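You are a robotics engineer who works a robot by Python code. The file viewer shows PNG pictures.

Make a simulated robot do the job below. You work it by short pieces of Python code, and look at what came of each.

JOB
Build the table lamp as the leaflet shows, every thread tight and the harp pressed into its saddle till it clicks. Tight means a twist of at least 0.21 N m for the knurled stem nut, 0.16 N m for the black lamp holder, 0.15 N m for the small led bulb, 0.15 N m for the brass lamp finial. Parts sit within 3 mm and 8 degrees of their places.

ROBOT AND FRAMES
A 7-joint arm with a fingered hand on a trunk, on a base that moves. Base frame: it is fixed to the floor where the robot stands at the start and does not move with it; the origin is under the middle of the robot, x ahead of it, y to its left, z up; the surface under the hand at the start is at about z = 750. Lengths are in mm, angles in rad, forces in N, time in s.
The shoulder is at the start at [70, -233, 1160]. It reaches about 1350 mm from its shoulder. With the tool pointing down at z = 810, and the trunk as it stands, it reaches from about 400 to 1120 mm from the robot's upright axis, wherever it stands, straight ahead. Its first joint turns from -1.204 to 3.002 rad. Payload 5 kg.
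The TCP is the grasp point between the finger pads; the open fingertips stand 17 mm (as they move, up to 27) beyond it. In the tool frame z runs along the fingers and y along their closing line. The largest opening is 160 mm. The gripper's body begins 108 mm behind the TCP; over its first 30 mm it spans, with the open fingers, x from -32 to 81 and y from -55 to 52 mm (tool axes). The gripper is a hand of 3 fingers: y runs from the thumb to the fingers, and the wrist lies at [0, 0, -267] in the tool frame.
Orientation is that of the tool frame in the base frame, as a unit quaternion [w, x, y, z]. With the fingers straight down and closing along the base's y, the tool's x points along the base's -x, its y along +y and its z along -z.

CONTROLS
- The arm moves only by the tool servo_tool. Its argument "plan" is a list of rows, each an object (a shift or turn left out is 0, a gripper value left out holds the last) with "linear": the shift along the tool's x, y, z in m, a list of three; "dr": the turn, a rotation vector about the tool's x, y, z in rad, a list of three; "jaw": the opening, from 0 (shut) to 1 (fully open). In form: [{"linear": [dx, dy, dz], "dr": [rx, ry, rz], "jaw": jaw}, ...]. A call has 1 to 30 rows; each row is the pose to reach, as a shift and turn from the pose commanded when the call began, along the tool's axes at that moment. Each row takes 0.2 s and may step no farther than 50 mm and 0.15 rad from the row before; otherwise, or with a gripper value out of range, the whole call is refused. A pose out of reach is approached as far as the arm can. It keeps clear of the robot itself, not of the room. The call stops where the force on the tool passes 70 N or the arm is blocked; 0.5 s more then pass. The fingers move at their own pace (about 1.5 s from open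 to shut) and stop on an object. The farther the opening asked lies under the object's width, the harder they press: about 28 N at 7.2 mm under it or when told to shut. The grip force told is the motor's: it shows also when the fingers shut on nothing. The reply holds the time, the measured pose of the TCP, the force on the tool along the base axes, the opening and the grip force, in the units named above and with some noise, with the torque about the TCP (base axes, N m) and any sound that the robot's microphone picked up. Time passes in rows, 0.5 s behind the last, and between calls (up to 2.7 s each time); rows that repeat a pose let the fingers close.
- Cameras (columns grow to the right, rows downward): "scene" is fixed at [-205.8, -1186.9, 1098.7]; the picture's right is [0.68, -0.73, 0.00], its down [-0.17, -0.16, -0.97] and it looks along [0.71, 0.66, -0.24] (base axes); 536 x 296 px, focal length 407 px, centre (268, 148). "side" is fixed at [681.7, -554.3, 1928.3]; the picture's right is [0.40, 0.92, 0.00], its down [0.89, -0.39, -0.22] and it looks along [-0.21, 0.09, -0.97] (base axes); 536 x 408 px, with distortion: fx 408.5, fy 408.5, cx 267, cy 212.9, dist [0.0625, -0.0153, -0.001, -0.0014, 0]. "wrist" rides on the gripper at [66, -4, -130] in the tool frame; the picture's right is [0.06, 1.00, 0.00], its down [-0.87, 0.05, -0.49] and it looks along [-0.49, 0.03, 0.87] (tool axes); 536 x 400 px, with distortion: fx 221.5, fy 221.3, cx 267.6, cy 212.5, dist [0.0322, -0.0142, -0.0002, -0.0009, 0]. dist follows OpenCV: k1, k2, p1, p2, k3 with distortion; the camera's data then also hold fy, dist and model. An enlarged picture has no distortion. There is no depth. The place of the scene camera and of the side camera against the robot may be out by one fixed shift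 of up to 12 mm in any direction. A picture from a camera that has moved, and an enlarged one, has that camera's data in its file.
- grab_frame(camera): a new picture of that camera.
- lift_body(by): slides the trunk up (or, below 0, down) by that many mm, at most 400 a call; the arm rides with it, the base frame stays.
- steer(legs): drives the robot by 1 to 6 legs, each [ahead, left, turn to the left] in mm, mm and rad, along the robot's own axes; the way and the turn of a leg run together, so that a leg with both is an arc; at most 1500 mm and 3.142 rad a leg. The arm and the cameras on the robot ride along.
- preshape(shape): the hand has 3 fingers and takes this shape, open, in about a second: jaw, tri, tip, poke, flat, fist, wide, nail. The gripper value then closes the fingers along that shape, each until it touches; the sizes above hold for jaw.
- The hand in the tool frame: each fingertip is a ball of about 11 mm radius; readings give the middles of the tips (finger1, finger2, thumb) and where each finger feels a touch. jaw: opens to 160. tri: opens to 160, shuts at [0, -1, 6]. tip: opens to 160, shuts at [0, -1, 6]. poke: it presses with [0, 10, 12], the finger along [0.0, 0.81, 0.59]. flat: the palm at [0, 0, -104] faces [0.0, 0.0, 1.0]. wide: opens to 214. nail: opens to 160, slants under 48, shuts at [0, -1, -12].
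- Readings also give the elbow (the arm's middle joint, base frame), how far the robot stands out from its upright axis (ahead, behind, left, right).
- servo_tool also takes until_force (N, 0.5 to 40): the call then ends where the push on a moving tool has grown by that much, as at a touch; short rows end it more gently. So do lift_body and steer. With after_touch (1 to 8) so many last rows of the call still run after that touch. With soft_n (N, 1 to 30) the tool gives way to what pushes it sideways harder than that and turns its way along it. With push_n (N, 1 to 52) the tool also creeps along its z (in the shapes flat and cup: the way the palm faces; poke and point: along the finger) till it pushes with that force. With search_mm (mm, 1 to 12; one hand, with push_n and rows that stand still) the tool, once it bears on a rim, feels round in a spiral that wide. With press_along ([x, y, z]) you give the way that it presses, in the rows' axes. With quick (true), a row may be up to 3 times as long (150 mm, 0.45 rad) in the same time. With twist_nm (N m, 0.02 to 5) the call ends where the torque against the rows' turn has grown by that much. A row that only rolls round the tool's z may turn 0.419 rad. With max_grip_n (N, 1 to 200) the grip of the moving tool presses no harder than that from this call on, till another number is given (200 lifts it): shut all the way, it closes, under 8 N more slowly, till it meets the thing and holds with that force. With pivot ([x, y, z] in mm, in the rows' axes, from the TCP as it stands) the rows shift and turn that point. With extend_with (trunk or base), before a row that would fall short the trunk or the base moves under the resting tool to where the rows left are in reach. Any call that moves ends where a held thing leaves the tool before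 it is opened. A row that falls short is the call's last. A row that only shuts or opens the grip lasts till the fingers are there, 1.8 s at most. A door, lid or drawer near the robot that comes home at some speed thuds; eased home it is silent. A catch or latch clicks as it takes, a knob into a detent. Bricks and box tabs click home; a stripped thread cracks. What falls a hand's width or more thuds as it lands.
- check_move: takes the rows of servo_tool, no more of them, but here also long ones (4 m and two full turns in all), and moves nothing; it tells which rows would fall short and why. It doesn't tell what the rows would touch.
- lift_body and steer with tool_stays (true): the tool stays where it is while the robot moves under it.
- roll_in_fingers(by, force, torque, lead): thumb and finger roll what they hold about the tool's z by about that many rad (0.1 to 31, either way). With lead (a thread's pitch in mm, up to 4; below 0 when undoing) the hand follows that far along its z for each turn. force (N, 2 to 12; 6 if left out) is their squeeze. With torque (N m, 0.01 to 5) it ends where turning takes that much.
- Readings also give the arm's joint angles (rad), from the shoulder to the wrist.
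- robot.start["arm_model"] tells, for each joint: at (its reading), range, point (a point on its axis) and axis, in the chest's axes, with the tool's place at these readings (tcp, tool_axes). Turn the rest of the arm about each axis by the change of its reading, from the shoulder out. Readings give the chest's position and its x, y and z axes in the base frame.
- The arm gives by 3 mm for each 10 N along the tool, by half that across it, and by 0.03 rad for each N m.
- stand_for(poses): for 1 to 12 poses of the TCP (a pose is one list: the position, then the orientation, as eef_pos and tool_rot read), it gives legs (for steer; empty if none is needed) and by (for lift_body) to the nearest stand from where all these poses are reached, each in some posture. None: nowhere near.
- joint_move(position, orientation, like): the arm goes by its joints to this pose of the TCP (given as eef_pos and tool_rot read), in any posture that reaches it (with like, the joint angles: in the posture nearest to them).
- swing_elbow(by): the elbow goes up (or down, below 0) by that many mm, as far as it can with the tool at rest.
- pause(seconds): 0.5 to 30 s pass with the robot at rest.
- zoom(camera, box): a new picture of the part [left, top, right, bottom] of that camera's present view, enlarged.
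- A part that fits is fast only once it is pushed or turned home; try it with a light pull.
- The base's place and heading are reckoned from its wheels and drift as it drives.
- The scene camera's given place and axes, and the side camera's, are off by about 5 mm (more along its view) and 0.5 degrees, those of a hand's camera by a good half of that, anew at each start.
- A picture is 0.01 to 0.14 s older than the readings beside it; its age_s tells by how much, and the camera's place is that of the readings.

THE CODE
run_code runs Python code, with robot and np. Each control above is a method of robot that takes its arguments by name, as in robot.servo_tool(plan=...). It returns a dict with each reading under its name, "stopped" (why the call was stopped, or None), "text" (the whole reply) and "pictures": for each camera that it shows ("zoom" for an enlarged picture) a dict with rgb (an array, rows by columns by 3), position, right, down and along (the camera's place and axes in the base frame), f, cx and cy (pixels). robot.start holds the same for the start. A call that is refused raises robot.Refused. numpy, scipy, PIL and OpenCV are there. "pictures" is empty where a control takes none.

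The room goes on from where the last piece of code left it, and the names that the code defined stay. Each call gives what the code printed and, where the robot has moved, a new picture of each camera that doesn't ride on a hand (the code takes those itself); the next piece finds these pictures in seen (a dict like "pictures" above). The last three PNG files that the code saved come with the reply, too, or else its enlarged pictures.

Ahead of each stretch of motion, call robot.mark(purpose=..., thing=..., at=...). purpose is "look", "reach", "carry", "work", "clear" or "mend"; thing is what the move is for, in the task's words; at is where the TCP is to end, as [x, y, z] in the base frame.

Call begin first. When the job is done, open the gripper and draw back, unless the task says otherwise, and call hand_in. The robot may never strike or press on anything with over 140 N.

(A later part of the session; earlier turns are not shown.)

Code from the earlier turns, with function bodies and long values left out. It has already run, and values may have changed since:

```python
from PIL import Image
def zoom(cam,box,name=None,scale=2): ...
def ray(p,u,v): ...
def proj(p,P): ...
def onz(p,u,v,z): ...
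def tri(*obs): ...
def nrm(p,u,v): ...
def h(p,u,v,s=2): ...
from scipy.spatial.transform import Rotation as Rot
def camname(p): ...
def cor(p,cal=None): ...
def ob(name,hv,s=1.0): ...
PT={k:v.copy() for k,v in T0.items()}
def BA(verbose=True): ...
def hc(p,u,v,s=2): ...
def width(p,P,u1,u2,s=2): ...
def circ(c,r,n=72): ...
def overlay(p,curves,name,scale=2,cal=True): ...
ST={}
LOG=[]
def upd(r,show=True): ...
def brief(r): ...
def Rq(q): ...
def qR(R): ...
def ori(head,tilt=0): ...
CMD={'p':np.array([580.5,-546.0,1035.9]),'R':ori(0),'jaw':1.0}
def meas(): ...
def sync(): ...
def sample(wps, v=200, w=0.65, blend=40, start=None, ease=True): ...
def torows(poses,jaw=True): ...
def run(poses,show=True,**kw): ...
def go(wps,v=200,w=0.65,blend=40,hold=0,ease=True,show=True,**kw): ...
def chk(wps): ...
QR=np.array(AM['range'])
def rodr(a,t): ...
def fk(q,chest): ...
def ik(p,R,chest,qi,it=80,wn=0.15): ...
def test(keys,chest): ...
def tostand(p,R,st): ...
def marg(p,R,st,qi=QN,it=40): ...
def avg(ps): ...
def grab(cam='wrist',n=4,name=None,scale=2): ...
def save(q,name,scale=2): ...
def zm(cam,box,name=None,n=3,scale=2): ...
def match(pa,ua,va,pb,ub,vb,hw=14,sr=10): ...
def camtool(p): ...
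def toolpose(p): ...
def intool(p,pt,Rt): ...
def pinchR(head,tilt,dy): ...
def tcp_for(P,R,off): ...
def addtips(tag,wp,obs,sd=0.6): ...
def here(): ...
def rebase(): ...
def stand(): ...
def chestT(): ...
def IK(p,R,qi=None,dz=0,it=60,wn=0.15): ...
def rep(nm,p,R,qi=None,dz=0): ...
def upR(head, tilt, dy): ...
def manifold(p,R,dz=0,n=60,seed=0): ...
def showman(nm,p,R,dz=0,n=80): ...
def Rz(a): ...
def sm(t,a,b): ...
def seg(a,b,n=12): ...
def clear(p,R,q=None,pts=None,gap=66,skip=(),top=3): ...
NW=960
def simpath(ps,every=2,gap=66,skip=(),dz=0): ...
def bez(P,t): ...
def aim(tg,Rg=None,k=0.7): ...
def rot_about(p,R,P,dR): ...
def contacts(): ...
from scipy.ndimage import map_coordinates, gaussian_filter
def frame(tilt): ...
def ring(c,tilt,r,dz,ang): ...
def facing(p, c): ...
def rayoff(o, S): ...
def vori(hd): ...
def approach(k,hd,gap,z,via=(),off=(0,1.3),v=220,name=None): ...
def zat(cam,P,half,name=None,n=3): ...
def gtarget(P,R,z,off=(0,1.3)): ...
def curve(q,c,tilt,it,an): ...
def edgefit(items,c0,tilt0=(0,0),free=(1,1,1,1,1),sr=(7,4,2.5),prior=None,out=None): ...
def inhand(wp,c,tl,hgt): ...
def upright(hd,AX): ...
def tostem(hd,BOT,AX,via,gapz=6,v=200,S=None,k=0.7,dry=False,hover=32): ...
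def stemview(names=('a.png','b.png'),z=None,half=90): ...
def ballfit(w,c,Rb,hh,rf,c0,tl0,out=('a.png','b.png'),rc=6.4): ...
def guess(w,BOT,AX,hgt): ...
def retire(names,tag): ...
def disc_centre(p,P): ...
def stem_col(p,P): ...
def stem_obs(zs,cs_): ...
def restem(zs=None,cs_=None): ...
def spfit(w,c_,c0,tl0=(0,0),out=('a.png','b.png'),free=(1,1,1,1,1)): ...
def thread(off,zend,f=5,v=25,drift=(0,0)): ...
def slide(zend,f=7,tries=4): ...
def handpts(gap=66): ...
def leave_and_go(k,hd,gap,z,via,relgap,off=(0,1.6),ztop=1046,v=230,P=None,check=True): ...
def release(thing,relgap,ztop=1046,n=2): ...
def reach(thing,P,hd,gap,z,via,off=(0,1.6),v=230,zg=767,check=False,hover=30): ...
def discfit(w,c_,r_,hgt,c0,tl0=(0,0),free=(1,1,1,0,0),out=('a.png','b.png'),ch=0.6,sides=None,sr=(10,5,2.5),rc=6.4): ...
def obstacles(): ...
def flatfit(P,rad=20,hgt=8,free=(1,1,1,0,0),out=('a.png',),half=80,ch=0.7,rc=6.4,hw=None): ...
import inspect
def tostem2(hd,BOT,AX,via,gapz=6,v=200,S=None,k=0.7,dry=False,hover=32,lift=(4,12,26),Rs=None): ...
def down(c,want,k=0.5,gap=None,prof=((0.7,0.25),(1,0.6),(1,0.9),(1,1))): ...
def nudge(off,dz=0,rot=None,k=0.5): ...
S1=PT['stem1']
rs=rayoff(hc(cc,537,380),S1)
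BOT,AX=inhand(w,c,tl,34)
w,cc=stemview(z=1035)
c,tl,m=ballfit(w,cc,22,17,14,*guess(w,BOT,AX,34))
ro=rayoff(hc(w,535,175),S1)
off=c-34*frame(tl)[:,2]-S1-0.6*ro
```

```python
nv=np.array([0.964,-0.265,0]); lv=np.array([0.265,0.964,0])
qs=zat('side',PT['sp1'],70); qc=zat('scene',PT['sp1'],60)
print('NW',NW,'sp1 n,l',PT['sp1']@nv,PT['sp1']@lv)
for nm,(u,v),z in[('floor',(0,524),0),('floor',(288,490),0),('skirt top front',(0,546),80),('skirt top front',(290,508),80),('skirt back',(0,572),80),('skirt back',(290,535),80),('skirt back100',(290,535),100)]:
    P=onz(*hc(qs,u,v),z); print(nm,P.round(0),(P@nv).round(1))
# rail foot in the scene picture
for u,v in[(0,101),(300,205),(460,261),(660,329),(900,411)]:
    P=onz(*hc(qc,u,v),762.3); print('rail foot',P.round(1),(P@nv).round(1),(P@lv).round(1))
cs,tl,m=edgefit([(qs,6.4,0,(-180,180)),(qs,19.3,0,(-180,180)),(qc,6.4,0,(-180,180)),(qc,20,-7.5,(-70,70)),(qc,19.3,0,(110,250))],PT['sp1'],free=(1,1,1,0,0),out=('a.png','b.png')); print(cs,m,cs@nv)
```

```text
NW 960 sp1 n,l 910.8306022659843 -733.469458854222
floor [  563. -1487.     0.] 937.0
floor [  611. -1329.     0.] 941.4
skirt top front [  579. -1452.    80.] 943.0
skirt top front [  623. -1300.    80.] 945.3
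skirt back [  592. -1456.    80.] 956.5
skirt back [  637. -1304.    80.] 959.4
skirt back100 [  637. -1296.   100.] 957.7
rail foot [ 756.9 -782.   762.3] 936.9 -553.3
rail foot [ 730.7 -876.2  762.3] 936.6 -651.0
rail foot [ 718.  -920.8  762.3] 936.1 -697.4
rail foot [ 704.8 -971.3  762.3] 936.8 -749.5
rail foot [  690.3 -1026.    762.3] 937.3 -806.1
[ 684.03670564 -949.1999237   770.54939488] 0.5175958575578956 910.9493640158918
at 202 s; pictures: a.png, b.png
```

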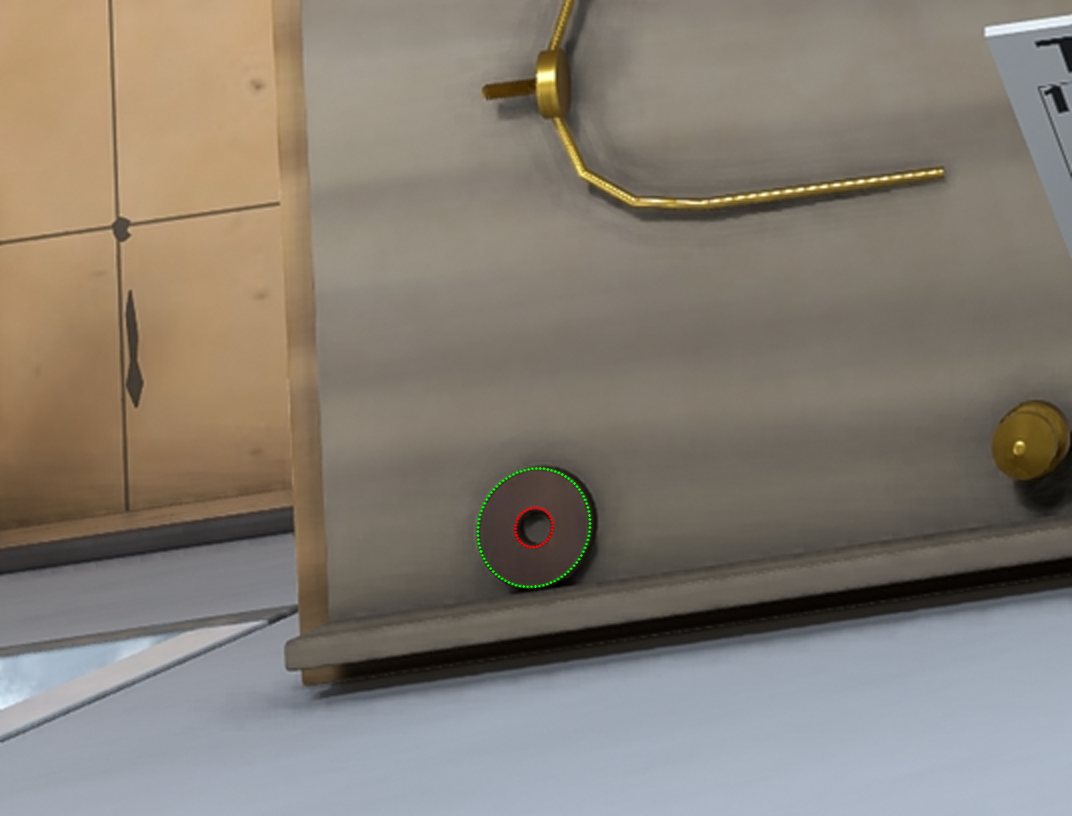

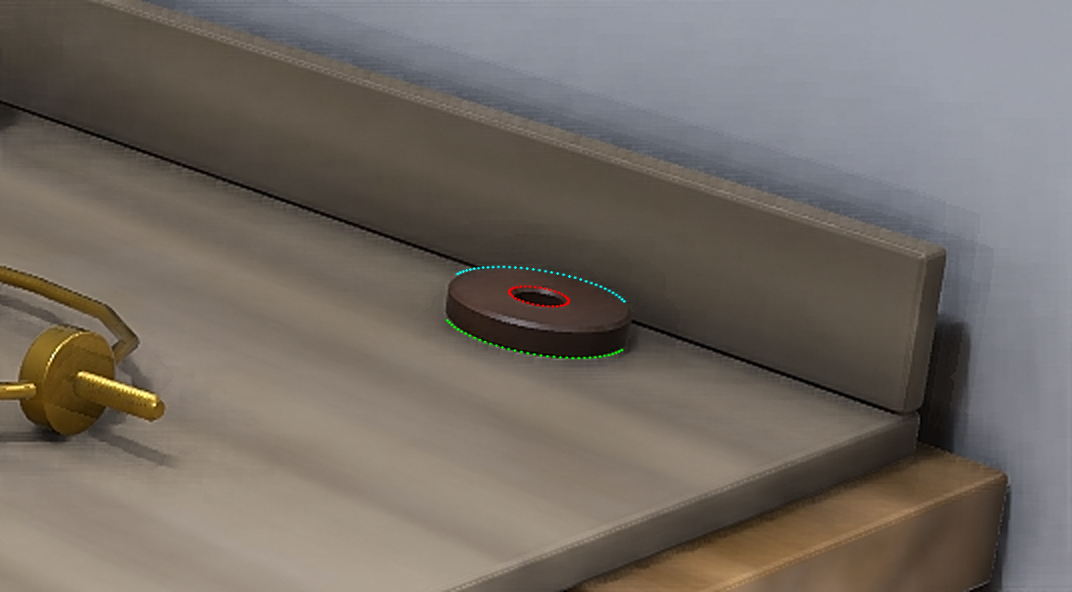

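```python
tasks=[('sp1',np.r_[PT['sp1'][:2]-3*nv[:2],765],ori(-8,3)),('sp1 up',np.r_[PT['sp1'][:2]-10*nv[:2],830],ori(-8,3)),('red',np.r_[PT['red'][:2],766],vori(-15)),('ballS',np.r_[PT['ballS'][:2],765],vori(-15)),('cap',np.r_[PT['cap'][:2],765],vori(-20)),
('saddle',[545,-198,765],vori(-25)),('saddle90',[545,-198,765],vori(65)),('nut',[518,-320,765],vori(-15)),('holder',[439,-849,775],vori(-20)),('stem hi',[446,-483,1065],vori(-20)),('stem lo',[446,-483,925],vori(-20)),('bulb hi',[446,-483,1130],vori(-20)),('finial',[722,-780,775],vori(-15))]
q0=np.array(ST['joint angles'])
for sh in[(0,0),(40,-40),(60,-60),(20,-100),(0,-130),(80,-80),(40,-130),(0,-180)]:
    out=[]
    for nm,P,R in tasks:
        q,e,pts=IK(np.array(P,float)-[sh[0],sh[1],0],R,q0); m=np.minimum(q-QR[:,0],QR[:,1]-q)
        out.append(f'{nm}:{e:.0f}/{m.min():.2f}j{m.argmin()+1}'+(f'(q4={q[3]:.2f})' if nm=='sp1' else ''))
    print(sh,' '.join(out))
print(QR)
print(robot.stand_for(poses=[[float(a) for a in np.r_[P,Rot.from_matrix(R).as_quat()[[3,0,1,2]]]] for nm,P,R in tasks[:12]])['text'])
sm=sorted([(l['finger_gap'],l['shape'],l['fingertips']) for l in LOG if 'finger_gap' in l and 'shape' in l])[:6]
for s in sm: print(s)
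```

```text
(0, 0) sp1:144/0.00j1(q4=0.03) sp1 up:64/0.11j4 red:0/0.47j4 ballS:0/0.19j2 cap:0/0.35j2 saddle:0/0.40j2 saddle90:0/0.37j2 nut:0/0.51j5 holder:0/0.54j5 stem hi:0/0.22j2 stem lo:0/0.38j2 bulb hi:0/0.16j2 finial:0/0.41j1
(40, -40) sp1:0/0.39j4(q4=0.43) sp1 up:0/0.40j4 red:0/0.36j4 ballS:0/0.17j2 cap:0/0.31j2 saddle:0/0.38j2 saddle90:0/0.35j2 nut:0/0.51j5 holder:0/0.50j2 stem hi:0/0.22j2 stem lo:0/0.36j2 bulb hi:0/0.15j2 finial:0/0.52j2
(60, -60) sp1:0/0.49j4(q4=0.53) sp1 up:0/0.50j5 red:0/0.31j4 ballS:0/0.15j2 cap:0/0.29j2 saddle:0/0.37j2 saddle90:0/0.34j2 nut:0/0.48j4 holder:0/0.46j2 stem hi:0/0.22j2 stem lo:0/0.36j2 bulb hi:0/0.15j2 finial:0/0.50j5
(20, -100) sp1:0/0.50j4(q4=0.54) sp1 up:0/0.52j4 red:0/0.38j4 ballS:0/0.08j2 cap:0/0.36j2 saddle:0/0.30j2 saddle90:0/0.28j2 nut:0/0.45j2 holder:0/0.50j2 stem hi:0/0.24j2 stem lo:0/0.39j2 bulb hi:0/0.17j2 finial:0/0.49j2
(0, -130) sp1:0/0.53j4(q4=0.57) sp1 up:0/0.53j2 red:0/0.42j4 ballS:0/0.04j2 cap:0/0.39j4 saddle:0/0.26j2 saddle90:0/0.24j2 nut:0/0.40j2 holder:0/0.52j2 stem hi:0/0.25j2 stem lo:0/0.39j2 bulb hi:0/0.18j2 finial:0/0.46j2
(80, -80) sp1:0/0.49j5(q4=0.65) sp1 up:0/0.40j5 red:0/0.26j4 ballS:0/0.13j2 cap:0/0.27j2 saddle:0/0.35j2 saddle90:0/0.33j2 nut:0/0.43j4 holder:0/0.43j2 stem hi:0/0.22j2 stem lo:0/0.36j2 bulb hi:0/0.15j2 finial:0/0.46j5
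(40, -130) sp1:0/0.52j5(q4=0.70) sp1 up:0/0.44j5 red:0/0.33j4 ballS:0/0.05j2 cap:0/0.32j4 saddle:0/0.28j2 saddle90:0/0.26j2 nut:0/0.43j2 holder:0/0.47j2 stem hi:0/0.24j2 stem lo:0/0.39j2 bulb hi:0/0.18j2 finial:0/0.52j5
(0, -180) sp1:0/0.57j2(q4=0.73) sp1 up:0/0.48j5 red:0/0.36j2 ballS:24/0.00j2 cap:0/0.32j4 saddle:0/0.20j2 saddle90:0/0.19j2 nut:0/0.35j2 holder:0/0.51j2 stem hi:0/0.26j2 stem lo:0/0.39j2 bulb hi:0/0.19j2 finial:0/0.45j2
[[-1.15192  2.96706]
 [-0.40143  2.56563]
 [-2.56563  2.56563]
 [ 0.03491  2.51327]
 [-1.46608  1.46608]
 [-2.00713  2.00713]
 [-3.00197  3.00197]]
legs: [[0.0, -225.0, 0.0]]
by: 0.0
(2.8, 'nail', [[15.5, 4.5, -14.8], [-14.9, 10.0, -13.5], [0.3, -13.0, -16.0]])
(27.2, 'nail', [[15.8, 24.2, -10.4], [-14.1, 24.9, -11.2], [-0.5, -27.3, -12.2]])
(27.2, 'nail', [[15.8, 24.2, -10.4], [-14.1, 24.9, -11.2], [0.2, -26.6, -13.0]])
(27.3, 'nail', [[15.8, 24.2, -10.4], [-14.1, 24.9, -11.2], [0.2, -26.6, -13.0]])
(27.3, 'nail', [[15.8, 24.2, -10.4], [-14.1, 24.9, -11.2], [0.2, -26.6, -13.0]])
(27.6, 'nail', [[15.3, 22.6, -11.9], [-14.8, 24.2, -11.5], [-0.7, -28.5, -13.3]])
at 202 s; pictures: scene, side
```

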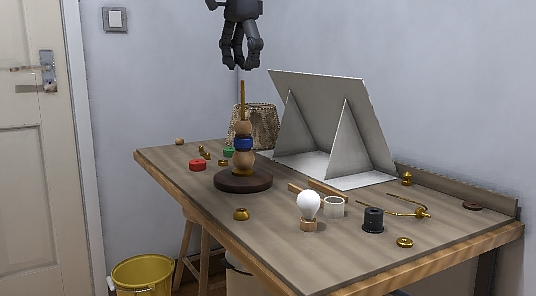

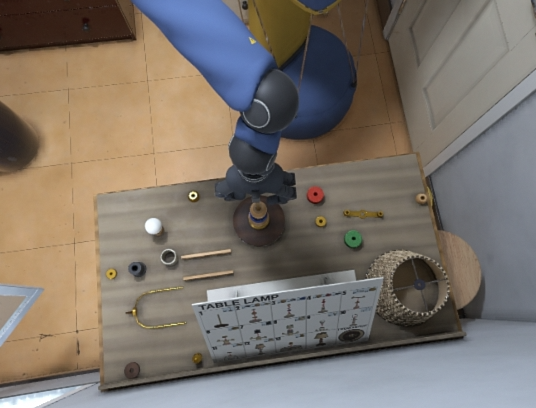

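```python
for sh in[(50,-50),(60,-60),(70,-70),(80,-80),(40,-110),(90,-90)]:
    s=np.r_[sh,0]; P=np.r_[PT['sp1'][:2]-3*nv[:2],765]-s
    print(sh,end=' ')
    chk([([480,-640,1045],vori(-20)),([560,-800,980],ori(-10,2)),(P+[0,0,80],ori(-8,3)),(P,ori(-8,3))])
```

```text
(50, -50) every row is in reach
fingertips at the last pose, as now bent (base frame): [[624.0, -862.0, 776.0], [654.0, -866.0, 778.0], [630.0, -930.0, 778.0]]
(60, -60) every row is in reach
fingertips at the last pose, as now bent (base frame): [[614.0, -852.0, 776.0], [643.0, -856.0, 778.0], [619.0, -920.0, 778.0]]
(70, -70) every row is in reach
fingertips at the last pose, as now bent (base frame): [[604.0, -842.0, 776.0], [633.0, -846.0, 778.0], [610.0, -910.0, 778.0]]
(80, -80) every row is in reach
fingertips at the last pose, as now bent (base frame): [[594.0, -832.0, 776.0], [623.0, -836.0, 778.0], [599.0, -900.0, 778.0]]
(40, -110) every row is in reach
fingertips at the last pose, as now bent (base frame): [[634.0, -802.0, 776.0], [663.0, -806.0, 778.0], [639.0, -870.0, 778.0]]
(90, -90) every row is in reach
fingertips at the last pose, as now bent (base frame): [[584.0, -822.0, 776.0], [613.0, -826.0, 778.0], [589.0, -890.0, 778.0]]
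at 202 s; pictures: scene, side
```

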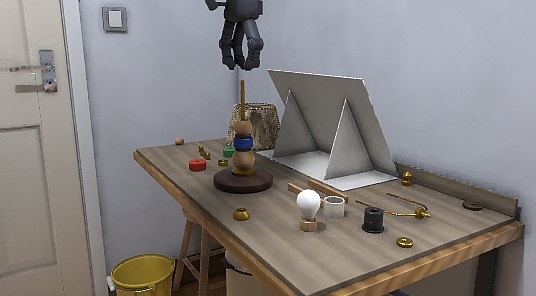

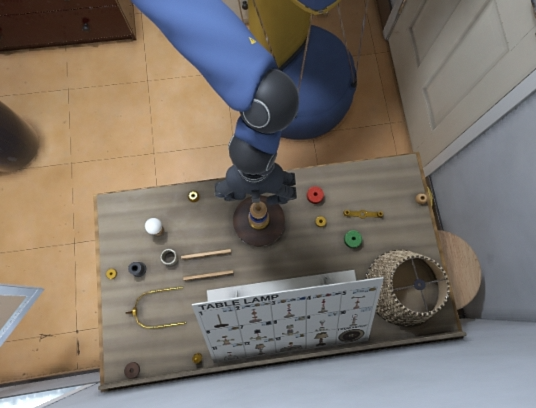

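```python
w0=robot.grab_frame(camera='wrist')['pictures']['wrist']; save(w0,'a.png',2)
for k in['red','nut','sleeve','holder','green','cap','washer','finial','sp1','bulbc']:
    print(k,proj(cor(w0),PT[k]).round(0))
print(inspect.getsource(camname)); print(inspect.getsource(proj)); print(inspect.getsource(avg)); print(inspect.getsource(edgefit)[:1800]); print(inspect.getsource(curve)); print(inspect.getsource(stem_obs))
```

```text
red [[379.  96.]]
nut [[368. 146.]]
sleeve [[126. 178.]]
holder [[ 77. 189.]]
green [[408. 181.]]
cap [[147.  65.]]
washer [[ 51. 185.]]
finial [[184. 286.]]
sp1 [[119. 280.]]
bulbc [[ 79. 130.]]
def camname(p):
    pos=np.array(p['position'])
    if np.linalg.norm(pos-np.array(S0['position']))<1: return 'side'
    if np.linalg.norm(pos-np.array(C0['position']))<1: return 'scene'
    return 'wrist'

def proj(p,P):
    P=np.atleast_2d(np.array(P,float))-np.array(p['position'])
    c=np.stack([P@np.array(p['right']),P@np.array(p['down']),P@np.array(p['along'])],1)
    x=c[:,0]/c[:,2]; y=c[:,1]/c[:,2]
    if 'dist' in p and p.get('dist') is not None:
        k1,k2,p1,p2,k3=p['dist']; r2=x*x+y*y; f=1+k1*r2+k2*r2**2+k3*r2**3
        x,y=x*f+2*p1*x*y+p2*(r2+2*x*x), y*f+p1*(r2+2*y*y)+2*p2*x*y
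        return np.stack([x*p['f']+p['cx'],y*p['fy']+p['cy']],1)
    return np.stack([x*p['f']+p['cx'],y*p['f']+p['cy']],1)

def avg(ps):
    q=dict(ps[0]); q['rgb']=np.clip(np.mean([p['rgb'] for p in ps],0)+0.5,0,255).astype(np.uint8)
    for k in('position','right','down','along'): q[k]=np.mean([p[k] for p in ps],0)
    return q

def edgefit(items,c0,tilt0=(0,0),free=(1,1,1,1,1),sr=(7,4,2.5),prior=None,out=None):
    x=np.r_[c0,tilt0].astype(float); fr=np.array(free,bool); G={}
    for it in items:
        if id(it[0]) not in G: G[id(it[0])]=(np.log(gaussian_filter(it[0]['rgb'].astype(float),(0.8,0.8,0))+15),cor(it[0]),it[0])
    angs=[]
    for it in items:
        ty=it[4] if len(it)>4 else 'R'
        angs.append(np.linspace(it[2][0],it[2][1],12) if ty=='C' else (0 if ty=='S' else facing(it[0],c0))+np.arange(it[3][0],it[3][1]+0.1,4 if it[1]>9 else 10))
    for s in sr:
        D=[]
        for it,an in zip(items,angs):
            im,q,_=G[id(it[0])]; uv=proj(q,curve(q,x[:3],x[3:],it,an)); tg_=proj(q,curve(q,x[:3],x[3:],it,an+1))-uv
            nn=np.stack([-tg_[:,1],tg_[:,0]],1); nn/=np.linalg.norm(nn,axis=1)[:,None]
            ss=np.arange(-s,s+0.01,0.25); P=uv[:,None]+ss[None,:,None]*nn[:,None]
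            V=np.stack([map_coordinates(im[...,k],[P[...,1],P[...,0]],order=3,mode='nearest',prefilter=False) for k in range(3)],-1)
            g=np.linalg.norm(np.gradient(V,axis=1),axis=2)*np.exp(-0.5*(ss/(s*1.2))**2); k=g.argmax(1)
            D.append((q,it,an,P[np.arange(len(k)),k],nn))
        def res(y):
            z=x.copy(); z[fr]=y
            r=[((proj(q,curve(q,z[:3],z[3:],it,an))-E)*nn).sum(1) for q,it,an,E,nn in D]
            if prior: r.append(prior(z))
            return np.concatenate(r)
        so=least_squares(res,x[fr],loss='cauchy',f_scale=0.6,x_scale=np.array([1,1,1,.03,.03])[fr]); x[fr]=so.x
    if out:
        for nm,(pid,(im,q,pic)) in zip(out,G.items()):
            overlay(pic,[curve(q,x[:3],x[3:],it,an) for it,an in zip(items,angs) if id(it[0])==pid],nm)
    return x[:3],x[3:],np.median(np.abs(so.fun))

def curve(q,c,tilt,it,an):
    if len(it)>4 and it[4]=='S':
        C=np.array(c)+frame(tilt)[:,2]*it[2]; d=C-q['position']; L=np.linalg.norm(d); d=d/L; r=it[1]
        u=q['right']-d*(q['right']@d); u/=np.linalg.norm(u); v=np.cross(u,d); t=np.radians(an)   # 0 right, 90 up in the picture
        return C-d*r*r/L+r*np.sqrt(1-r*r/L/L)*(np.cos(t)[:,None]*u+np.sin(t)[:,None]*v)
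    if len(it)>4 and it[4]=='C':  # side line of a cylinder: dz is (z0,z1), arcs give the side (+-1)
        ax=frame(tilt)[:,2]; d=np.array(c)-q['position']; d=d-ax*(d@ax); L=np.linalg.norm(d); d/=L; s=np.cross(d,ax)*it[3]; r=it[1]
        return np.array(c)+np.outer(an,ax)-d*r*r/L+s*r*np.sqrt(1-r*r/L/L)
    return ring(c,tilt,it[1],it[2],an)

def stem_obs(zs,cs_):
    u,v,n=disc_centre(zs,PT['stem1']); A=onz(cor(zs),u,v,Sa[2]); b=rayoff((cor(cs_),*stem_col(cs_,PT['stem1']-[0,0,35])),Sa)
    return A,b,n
at 202 s; pictures: a.png
```

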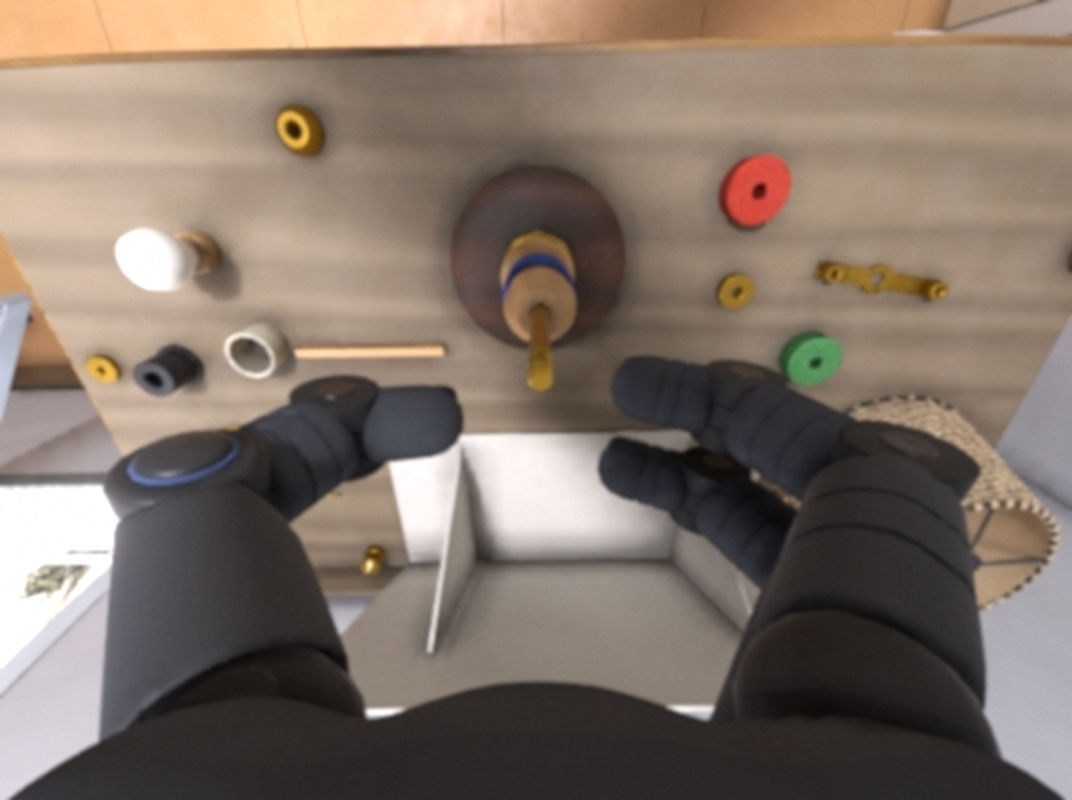

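```python
LM={'red':[(6.2,0,(-180,180)),(22.5,0,(120,240))],'green':[(6.2,0,(-180,180)),(22.5,0,(120,240))],'nut':[(14.3,0,(100,260)),(5,0,(-180,180))],'sleeve':[(21,0,(100,260)),(18.5,0,(-180,180))],'washer':[(13.8,0,(100,260)),(4,0,(-180,180))],'cap':[(6.0,0,(-180,180))]}
def marks(keys=None,shift=np.zeros(3)):
    out={}; ims=[]
    for k in keys or LM:
        P=PT[k]+shift; w=zat('wrist',P,45)
        try:
            c,tl,m=edgefit([(w,)+it for it in LM[k]],P,free=(1,1,0,0,0),sr=(12,6,3),out=('t.png',)); out[k]=c
            im=np.array(Image.open('t.png')); H,W=im.shape[:2]; ims.append(im[H//2-200:H//2+200,W//2-200:W//2+200]); print(k,c.round(2),(c-PT[k]).round(1),round(m,2))
        except Exception as e: print(k,e)
    while len(ims)%3: ims.append(ims[0]*0)
    Image.fromarray(np.concatenate([np.concatenate(ims[i:i+3],1) for i in range(0,len(ims),3)],0)).save('a.png')
    return out
M0=marks(); wS0=zat('wrist',PT['stem1'],45); P0=here()
```

```text
red [ 440.97 -302.02  785.76] [0.5 1.2 0. ] 0.52
green [ 602.26 -257.89  785.92] [0.4 0.8 0. ] 0.57
nut [ 519.16 -319.63  773.93] [0.7 0.2 0. ] 0.45
sleeve [ 445.27 -757.58  793.3 ] [-0.1 -1.7  0. ] 0.74
washer [ 422.01 -921.8   769.93] [ 0.6 -0.9  0. ] 0.38
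cap [ 302.59 -632.25  777.83] [ 0.7 -1.   0. ] 0.61
at 202 s; pictures: t.png, a.png
```

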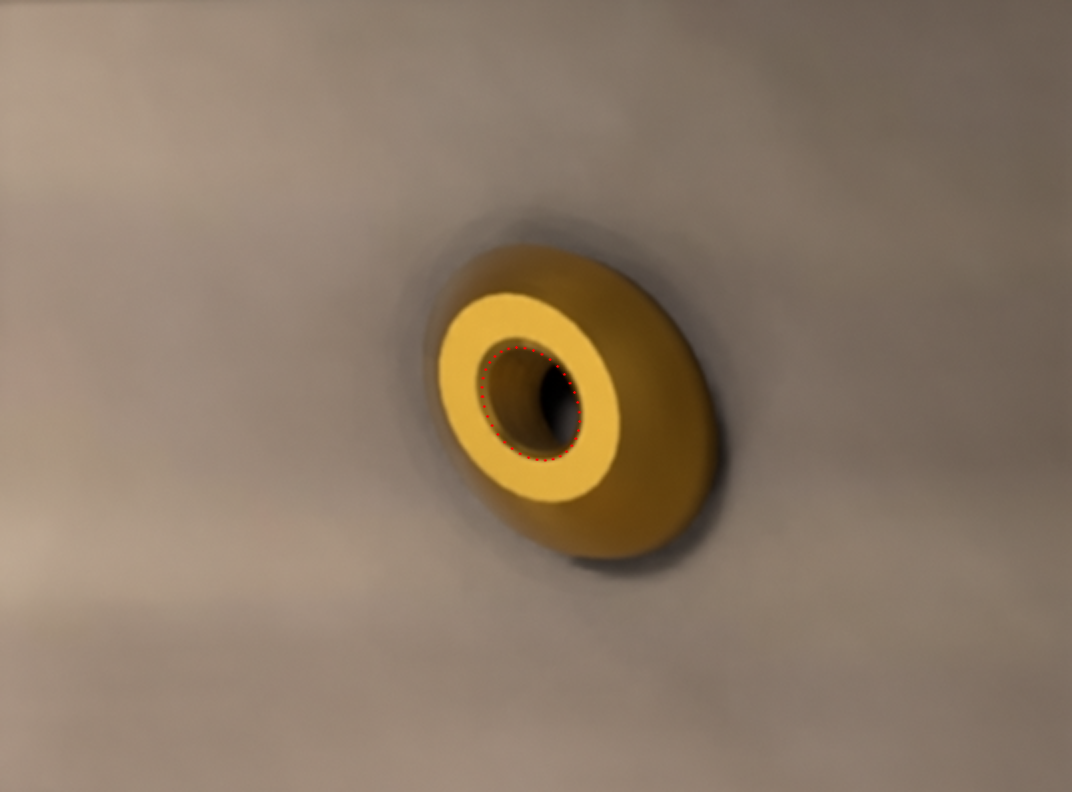

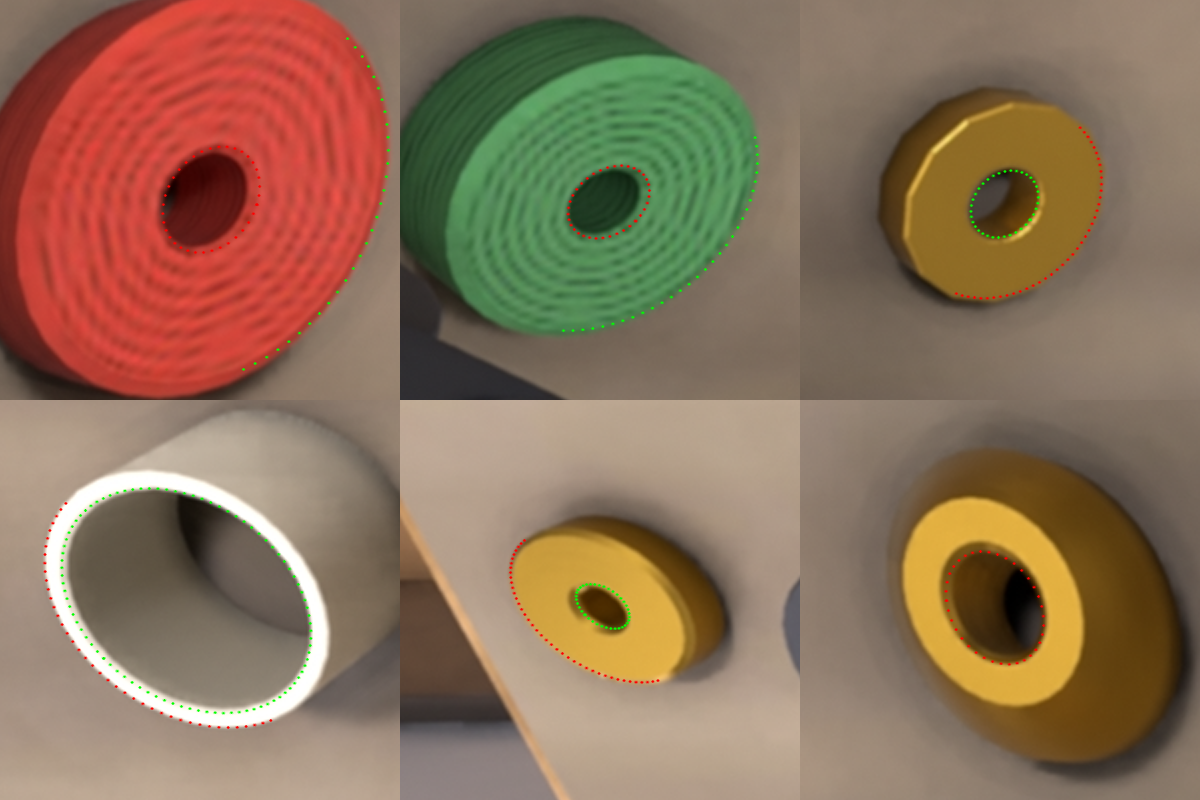

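```python
RAD={'red':23,'green':23,'nut':14,'sleeve':21,'washer':13.5,'cap':11.5,'stem1':4.5}
def patch(pic,P,r_,res=0.15):
    g=np.arange(-r_,r_+1e-6,res); X,Y=np.meshgrid(g,g); uv=proj(cor(pic),np.stack([X.ravel()+P[0],Y.ravel()+P[1],np.full(X.size,P[2])],1))
    im=pic['rgb'].astype(float)
    return np.stack([map_coordinates(im[...,k],[uv[:,1],uv[:,0]],order=1,mode='nearest').reshape(X.shape) for k in range(3)],-1),np.hypot(X,Y)
W0={k:zat('wrist',PT[k],45) for k in RAD}
robot.mark(purpose='reach',thing='dark spacer',at=[681,-949,765])
r=upd(robot.steer(legs=[[29.7,-79.5,0]]),'full'); sync()
W1={k:zat('wrist',PT[k],45) for k in RAD}
w0=robot.grab_frame(camera='wrist')['pictures']['wrist']; save(w0,'b.png',2)
A=np.concatenate([np.concatenate([patch(W[k],PT[k],26,0.3)[0] for k in RAD],1) for W in(W0,W1)],0)
Image.fromarray(A.astype(np.uint8)).save('a.png')
```

```text
clock: 204.0
eef_pos: [506.0, -543.7, 1042.1]
tool_rot: [0.001, 0.173, 0.985, -0.002]
force: [0.1, -0.5, 0.4]
wrist_torque: [0.02, 0.0, 0.02]
finger_gap: 43.5
gripper_force: 0.0
shape: nail
fingertips: [[14.9, 33.1, -12.0], [-15.0, 33.3, -12.3], [0.5, -33.2, -13.2]]
joint angles: [0.286, 2.26, -0.461, 1.951, -1.21, 0.559, 1.005]
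elbow: [82.3, -647.3, 1497.9]
trunk travel left (down, up): [-549.0, 391.0]
robot x, y, heading: [-198.9, -32.2, 0.434]
stands out: [516.0, 280.0, 280.0, 833.0]
chest position: [-196.5, -42.5, 1158.3]
chest axes: [[0.9091, 0.4166, -0.0017], [-0.4166, 0.9091, 0.0067], [0.0043, -0.0054, 1.0]]
at 204 s; pictures: scene, side, b.png, a.png
```

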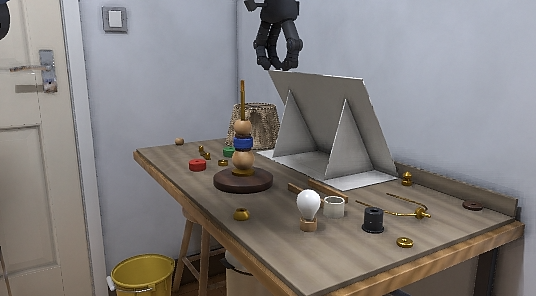

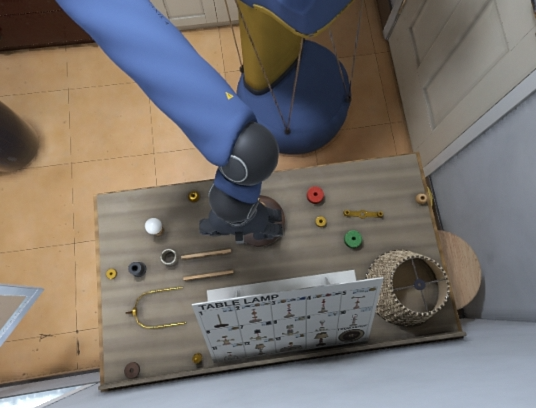

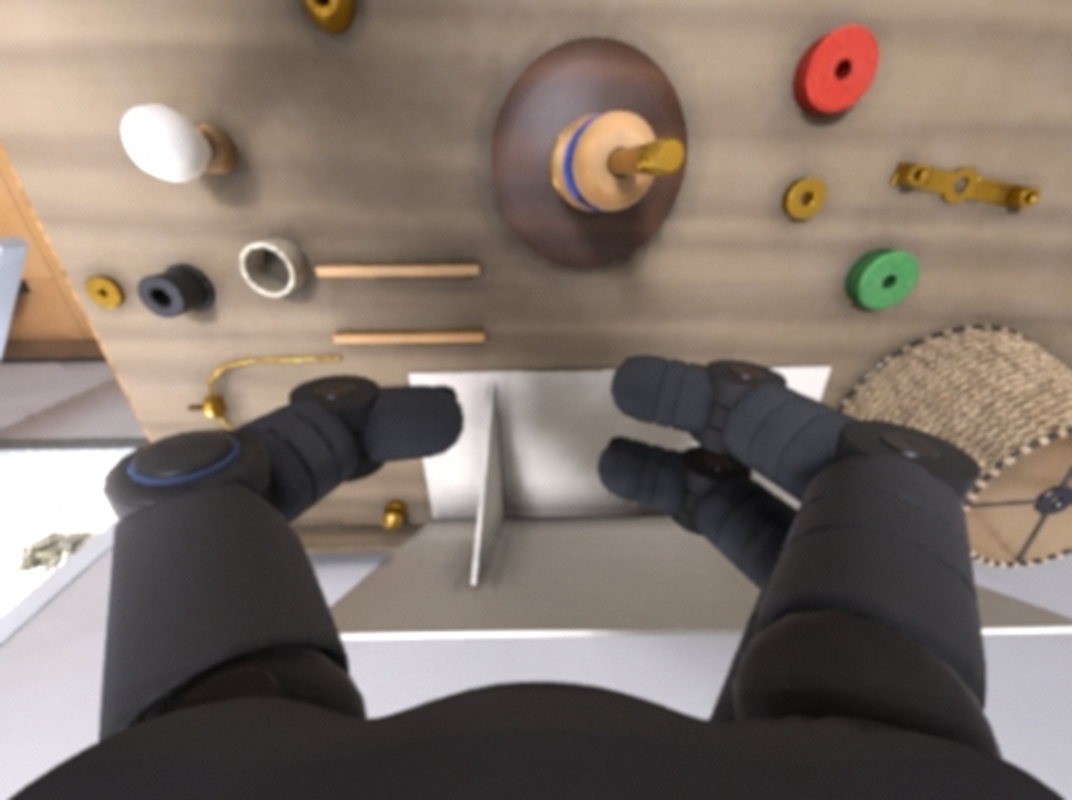

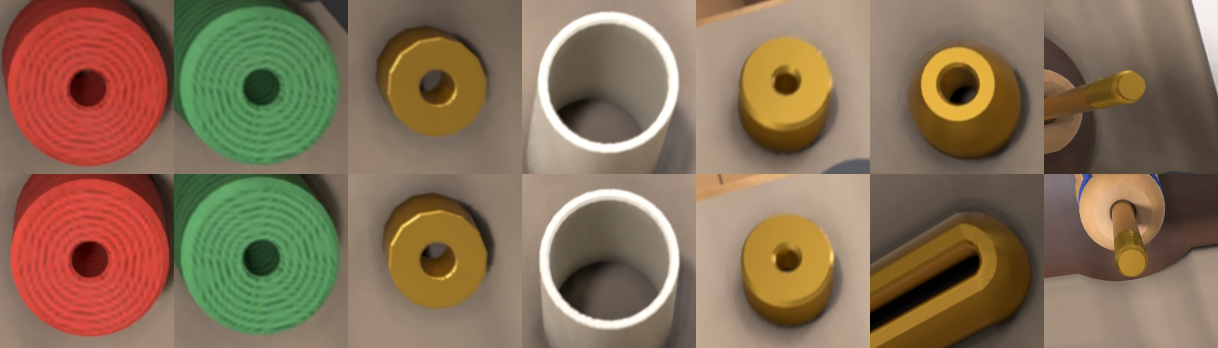

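```python
def pshift(a,b,P,r_):
    A,D=patch(a,P,r_+1,0.2); m=D<r_+0.8
    def nz(I):
        I=gaussian_filter(np.log(I+20),(1.5,1.5,0)); G=np.concatenate(np.gradient(I,axis=(0,1)),2)[m]; return G.ravel()/np.linalg.norm(G)
    a0=nz(A); best=None
    for d in np.array(np.meshgrid(np.arange(-2,2.1,0.5),np.arange(-2,2.1,0.5))).reshape(2,-1).T:
        s=a0@nz(patch(b,P+np.r_[d,0],r_+1,0.2)[0])
        if best is None or s>best[0]: best=(s,d)
    from scipy.optimize import minimize
    so=minimize(lambda d:-a0@nz(patch(b,P+np.r_[d,0],r_+1,0.2)[0]),best[1],method='Nelder-Mead',options=dict(xatol=0.03,fatol=1e-4,initial_simplex=best[1]+np.array([[0,0],[.3,0],[0,.3]])))
    return so.x,-so.fun
SHF={}
for k in RAD:
    if k=='cap': continue
    SHF[k],s=pshift(W0[k],W1[k],PT[k],RAD[k]); print(k,PT[k][:2].round(0),SHF[k].round(2),round(s,2))
```

```text
red [ 441. -303.] [ 0.51 -0.76] 0.91
green [ 602. -259.] [-0.12 -0.93] 0.94
nut [ 518. -320.] [ 0.27 -0.41] 0.84
sleeve [ 445. -756.] [0.29 0.81] 0.9
washer [ 421. -921.] [0.45 0.82] 0.93
stem1 [ 446. -483.] [ 0.95 -0.25] 0.43
at 204 s; pictures: none, as the robot has not moved
```

```python
NW=958
def railgap(p,R,gap,top=808):
    Hh=handpts(gap); W=Hh[:,:3]@R.T+p; m=W[:,2]-Hh[:,3]<top
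    return (935.5-W[m]@nv-Hh[m,3]).min().round(1) if m.any() else 99
Rp=ori(-8,3)@Rot.from_euler('x',-0.8,degrees=True).as_matrix()
P=PT['sp1']; g=P-Rp@np.array([-3,1.6,-4.3]); print(g,railgap(g,Rp,44),railgap(g,Rp,28),clear(g,Rp,gap=44))
hov=g+[0,0,22]-4*nv
ps=sample([([520,-760,1030],None,44),([600,-900,930],Rp,44),(hov+[0,0,40]-8*nv,Rp,44),(hov,Rp,44)],v=230,blend=60); ps+=[ps[-1]]
simpath(ps,2); print([railgap(a,b,44) for a,b,_ in ps]); print(robot.check_move(plan=torows(ps,False))['text'])
```

```text
[ 681.04188754 -950.02853994  765.83321324] 6.2 5.2 [(3, 'table'), (5, 'rail'), (6, 'wall')]
0 [ 508. -568. 1041.] e0 m0.14 j5 [ 0.9  2.2 -1.1  1.8 -1.3  0.5  1.2] [  92. -688. 1443.] [(64, 'stem'), (104, 'leaflet'), (162, 'strut0.2')]
2 [ 513. -657. 1036.] e0 m0.26 j2 [ 0.8  2.3 -1.3  1.7 -1.2  0.6  1.1] [  83. -667. 1478.] [(75, 'leaflet'), (121, 'stem'), (122, 'strut0.2')]
4 [ 522. -744. 1027.] e0 m0.27 j2 [ 0.8  2.3 -1.4  1.5 -1.1  0.7  0.9] [  98. -663. 1478.] [(42, 'leaflet'), (117, 'strut0.2'), (200, 'stem')]
6 [ 552. -815.  990.] e0 m0.33 j2 [ 0.7  2.2 -1.5  1.3 -1.   0.7  0.7] [ 137. -667. 1451.] [(45, 'leaflet'), (133, 'strut0.2'), (163, 'wall')]
8 [ 590. -879.  942.] e0 m0.42 j2 [ 0.5  2.1 -1.4  1.1 -1.   0.8  0.6] [ 191. -671. 1406.] [(94, 'leaflet'), (112, 'wall'), (158, 'hub')]
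10 [ 633. -923.  881.] e0 m0.53 j2 [ 0.2  2.  -1.3  0.9 -0.9  0.8  0.5] [ 256. -663. 1340.] [(60, 'wall'), (99, 'rail'), (109, 'harpw')]
12 [ 673. -948.  808.] e0 m0.58 j2 [-0.3  2.  -1.   0.6 -0.7  1.   0.6] [ 315. -644. 1264.] [(14, 'wall'), (16, 'rail'), (44, 'table')]
14 [ 677. -949.  788.] e0 m0.59 j4 [-0.3  2.  -1.   0.6 -0.7  1.   0.6] [ 321. -642. 1250.] [(9, 'rail'), (10, 'wall'), (25, 'table')]
[99, 99, 99, 99, 99, 99, 99, 99, 99, 99, 99, 99, np.float64(17.8), np.float64(10.2), np.float64(10.2)]
every row is in reach
fingertips at the last pose, as now bent (base frame): [[667.0, -916.0, 800.0], [696.0, -920.0, 801.0], [672.0, -984.0, 800.0]]
at 204 s; pictures: scene, side
```

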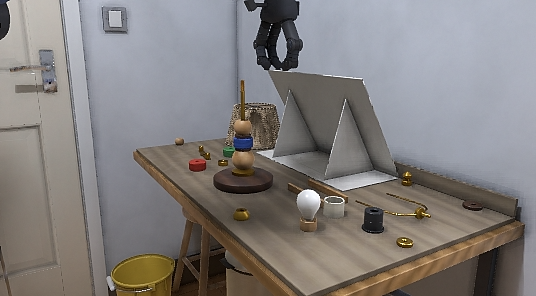

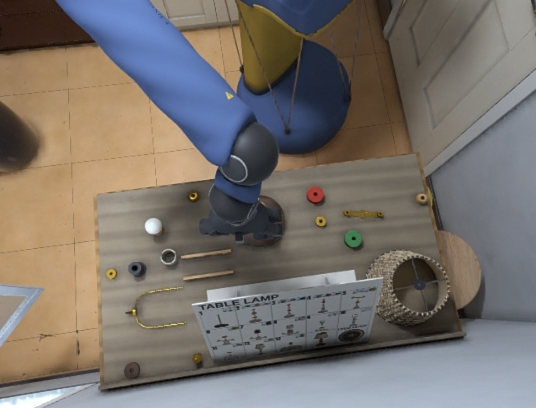

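```python
hov=g+[0,0,22]-6*nv
p,Rh=here(); CMD['p']=CMD['p']+0.6*(p-CMD['p']); CMD['R']=Rh
ps=sample([([515,-760,1032],None,44),([595,-900,930],Rp,44),(hov+[0,0,45]-10*nv,Rp,44)],v=230,blend=60)
ps=ps[:-1]+[(hov+[0,0,z]-z*0.22*nv,Rp,44/160) for z in(42,22,8,0,0)]
r=run(ps); print((here()[0]-hov).round(1),(here()[0]-hov)@nv)
c=flatfit(PT['sp1']); q=zat('scene',PT['sp1']+[0,0,70],110,'b.png'); q=zat('side',PT['sp1']+[0,0,70],90,'c.png')
```

```text
clock: 207.8 | eef_pos: [675.1, -951.5, 789.9] | tool_rot: [0.026, 0.072, 0.997, 0.007] | force: [0.2, 0.0, -0.2] | wrist_torque: [0.01, -0.06, -0.01] | finger_gap: 43.3 | gripper_force: 0.0 | fingertips: [[14.8, 32.2, -12.8], [-15.0, 33.3, -12.3], [0.5, -33.2, -13.2]] | elbow: [308.4, -645.4, 1270.7] | joints allow a turn about the tool's z of: [3.142, -4.712]
[-0.1 -3.2  2.7] 0.7909643375069528
part [ 683.  -950.7  772.6] in tool [-6.6  1.9 18.6] 0.86
at 208 s; pictures: scene, side, a.png, b.png, c.png
```

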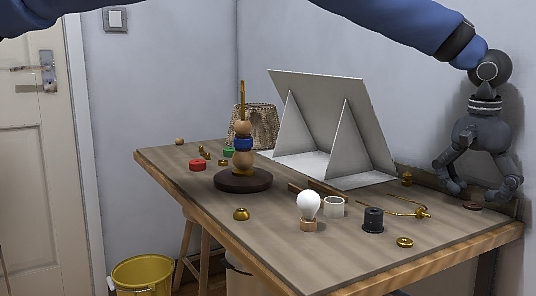

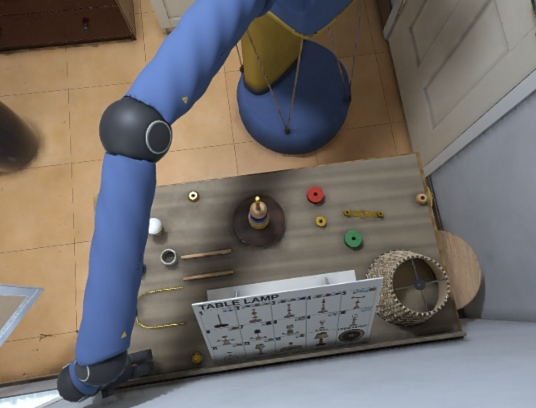

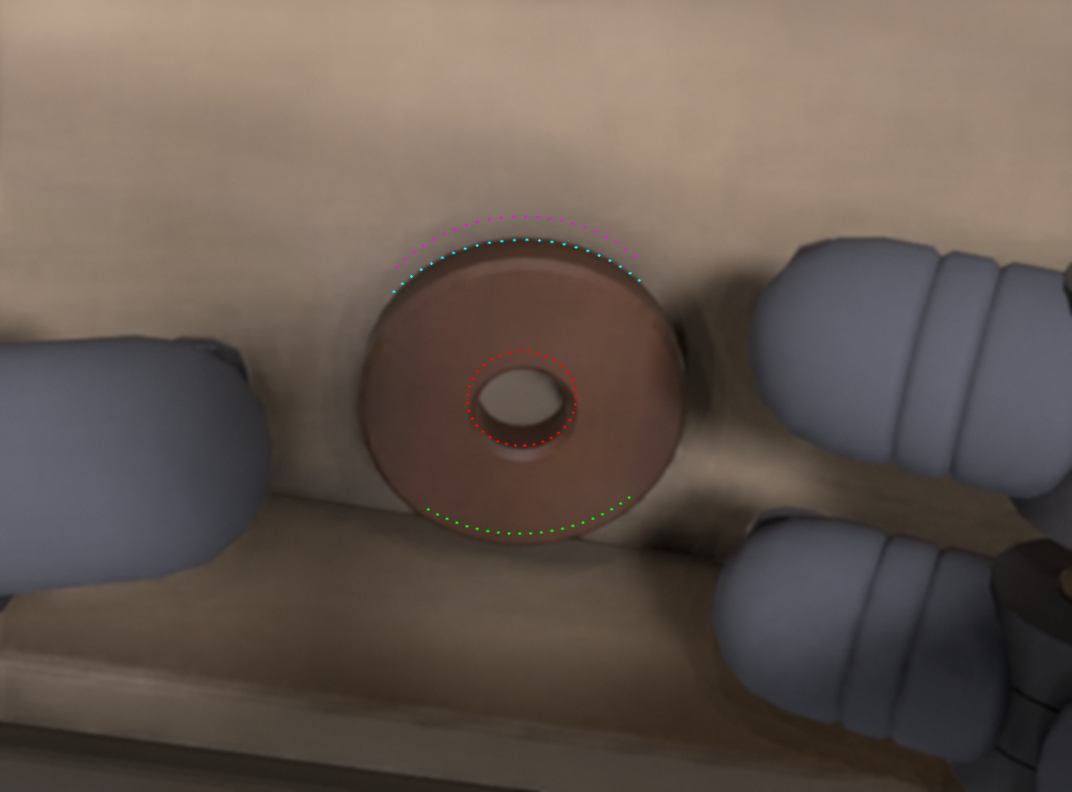

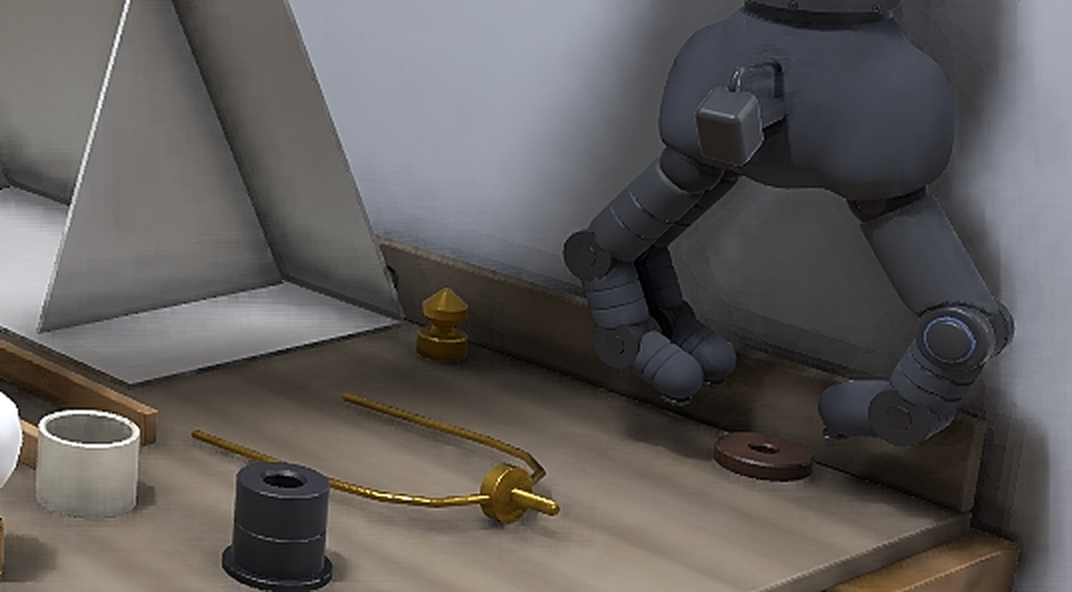

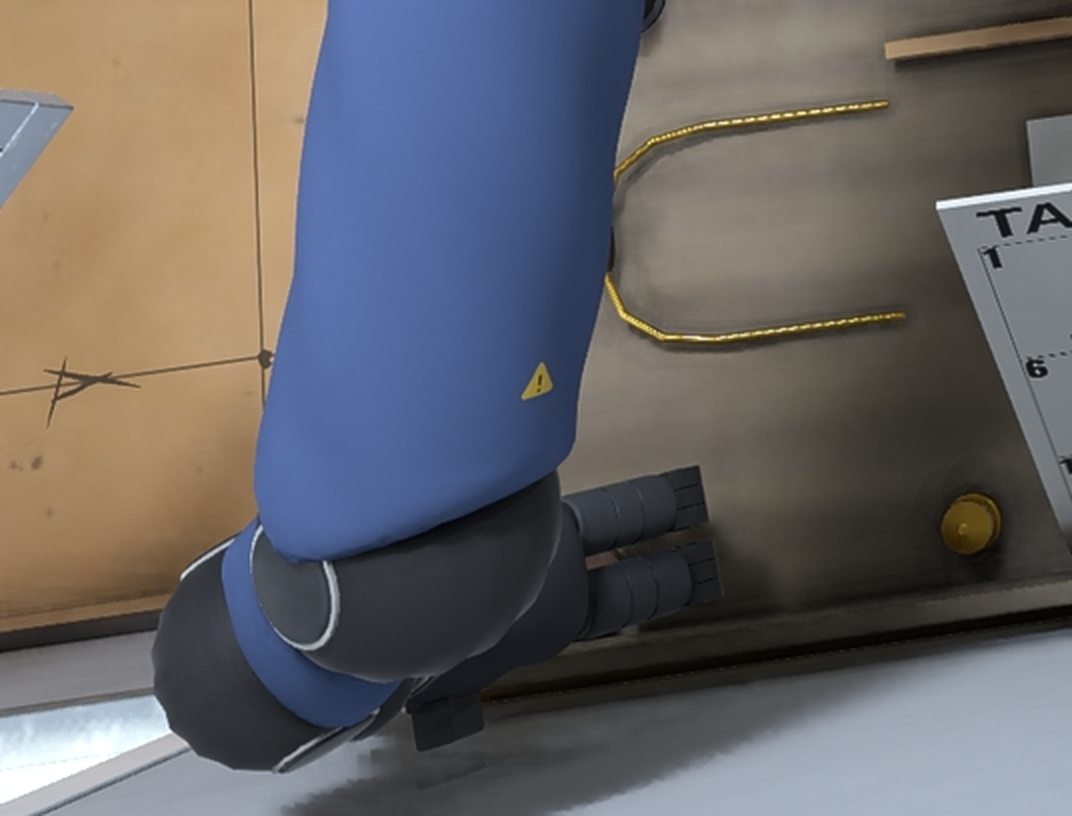

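```python
for nm,(u,v),z in[('wrist housing',(275,773),1075),('box',(450,745),915),('box',(450,745),925),('knuckle',(722,597),842)]:
    print(nm,onz(*hc(q,u,v),z)@nv)
w=zat('wrist',PT['sp1'],80); P=onz(*hc(w,522,412),770.5); print(P)
def flatfit2(w,P,rad=20,hgt=8,ch=0.7,rc=6.4,sr=(5,3,2),zs=0.3):
    c,tl,m=edgefit([(w,rc,0,(-180,180)),(w,rad-ch,0,(140,220)),(w,rad-ch,0,(-45,45)),(w,rad,-hgt+ch,(-45,45))],P,free=(1,1,1,0,0),sr=sr,out=('a.png',),prior=lambda z:np.array([(z[2]-P[2])/zs]))
    p,R=toolpose(w); print('part',c.round(1),'in tool',(R.T@(c-p)).round(1),round(m,2)); return c
c=flatfit2(w,P)
for u,v in[(280,497),(600,545),(720,565)]: print('rail foot',onz(*hc(w,u,v),762.5)@nv)
print(c@nv)
```

```text
wrist housing 924.68453467198
box 946.3129925935262
box 944.9244120459633
knuckle 914.6770862151815
[ 686.05105634 -950.74506885  770.5       ]
part [ 687.8 -950.5  768.1] in tool [-11.    2.7  23.4] 0.45
rail foot 936.2263656091009
rail foot 936.1953616679142
rail foot 936.5077365672503
914.8894483446562
at 208 s; pictures: a.png
```

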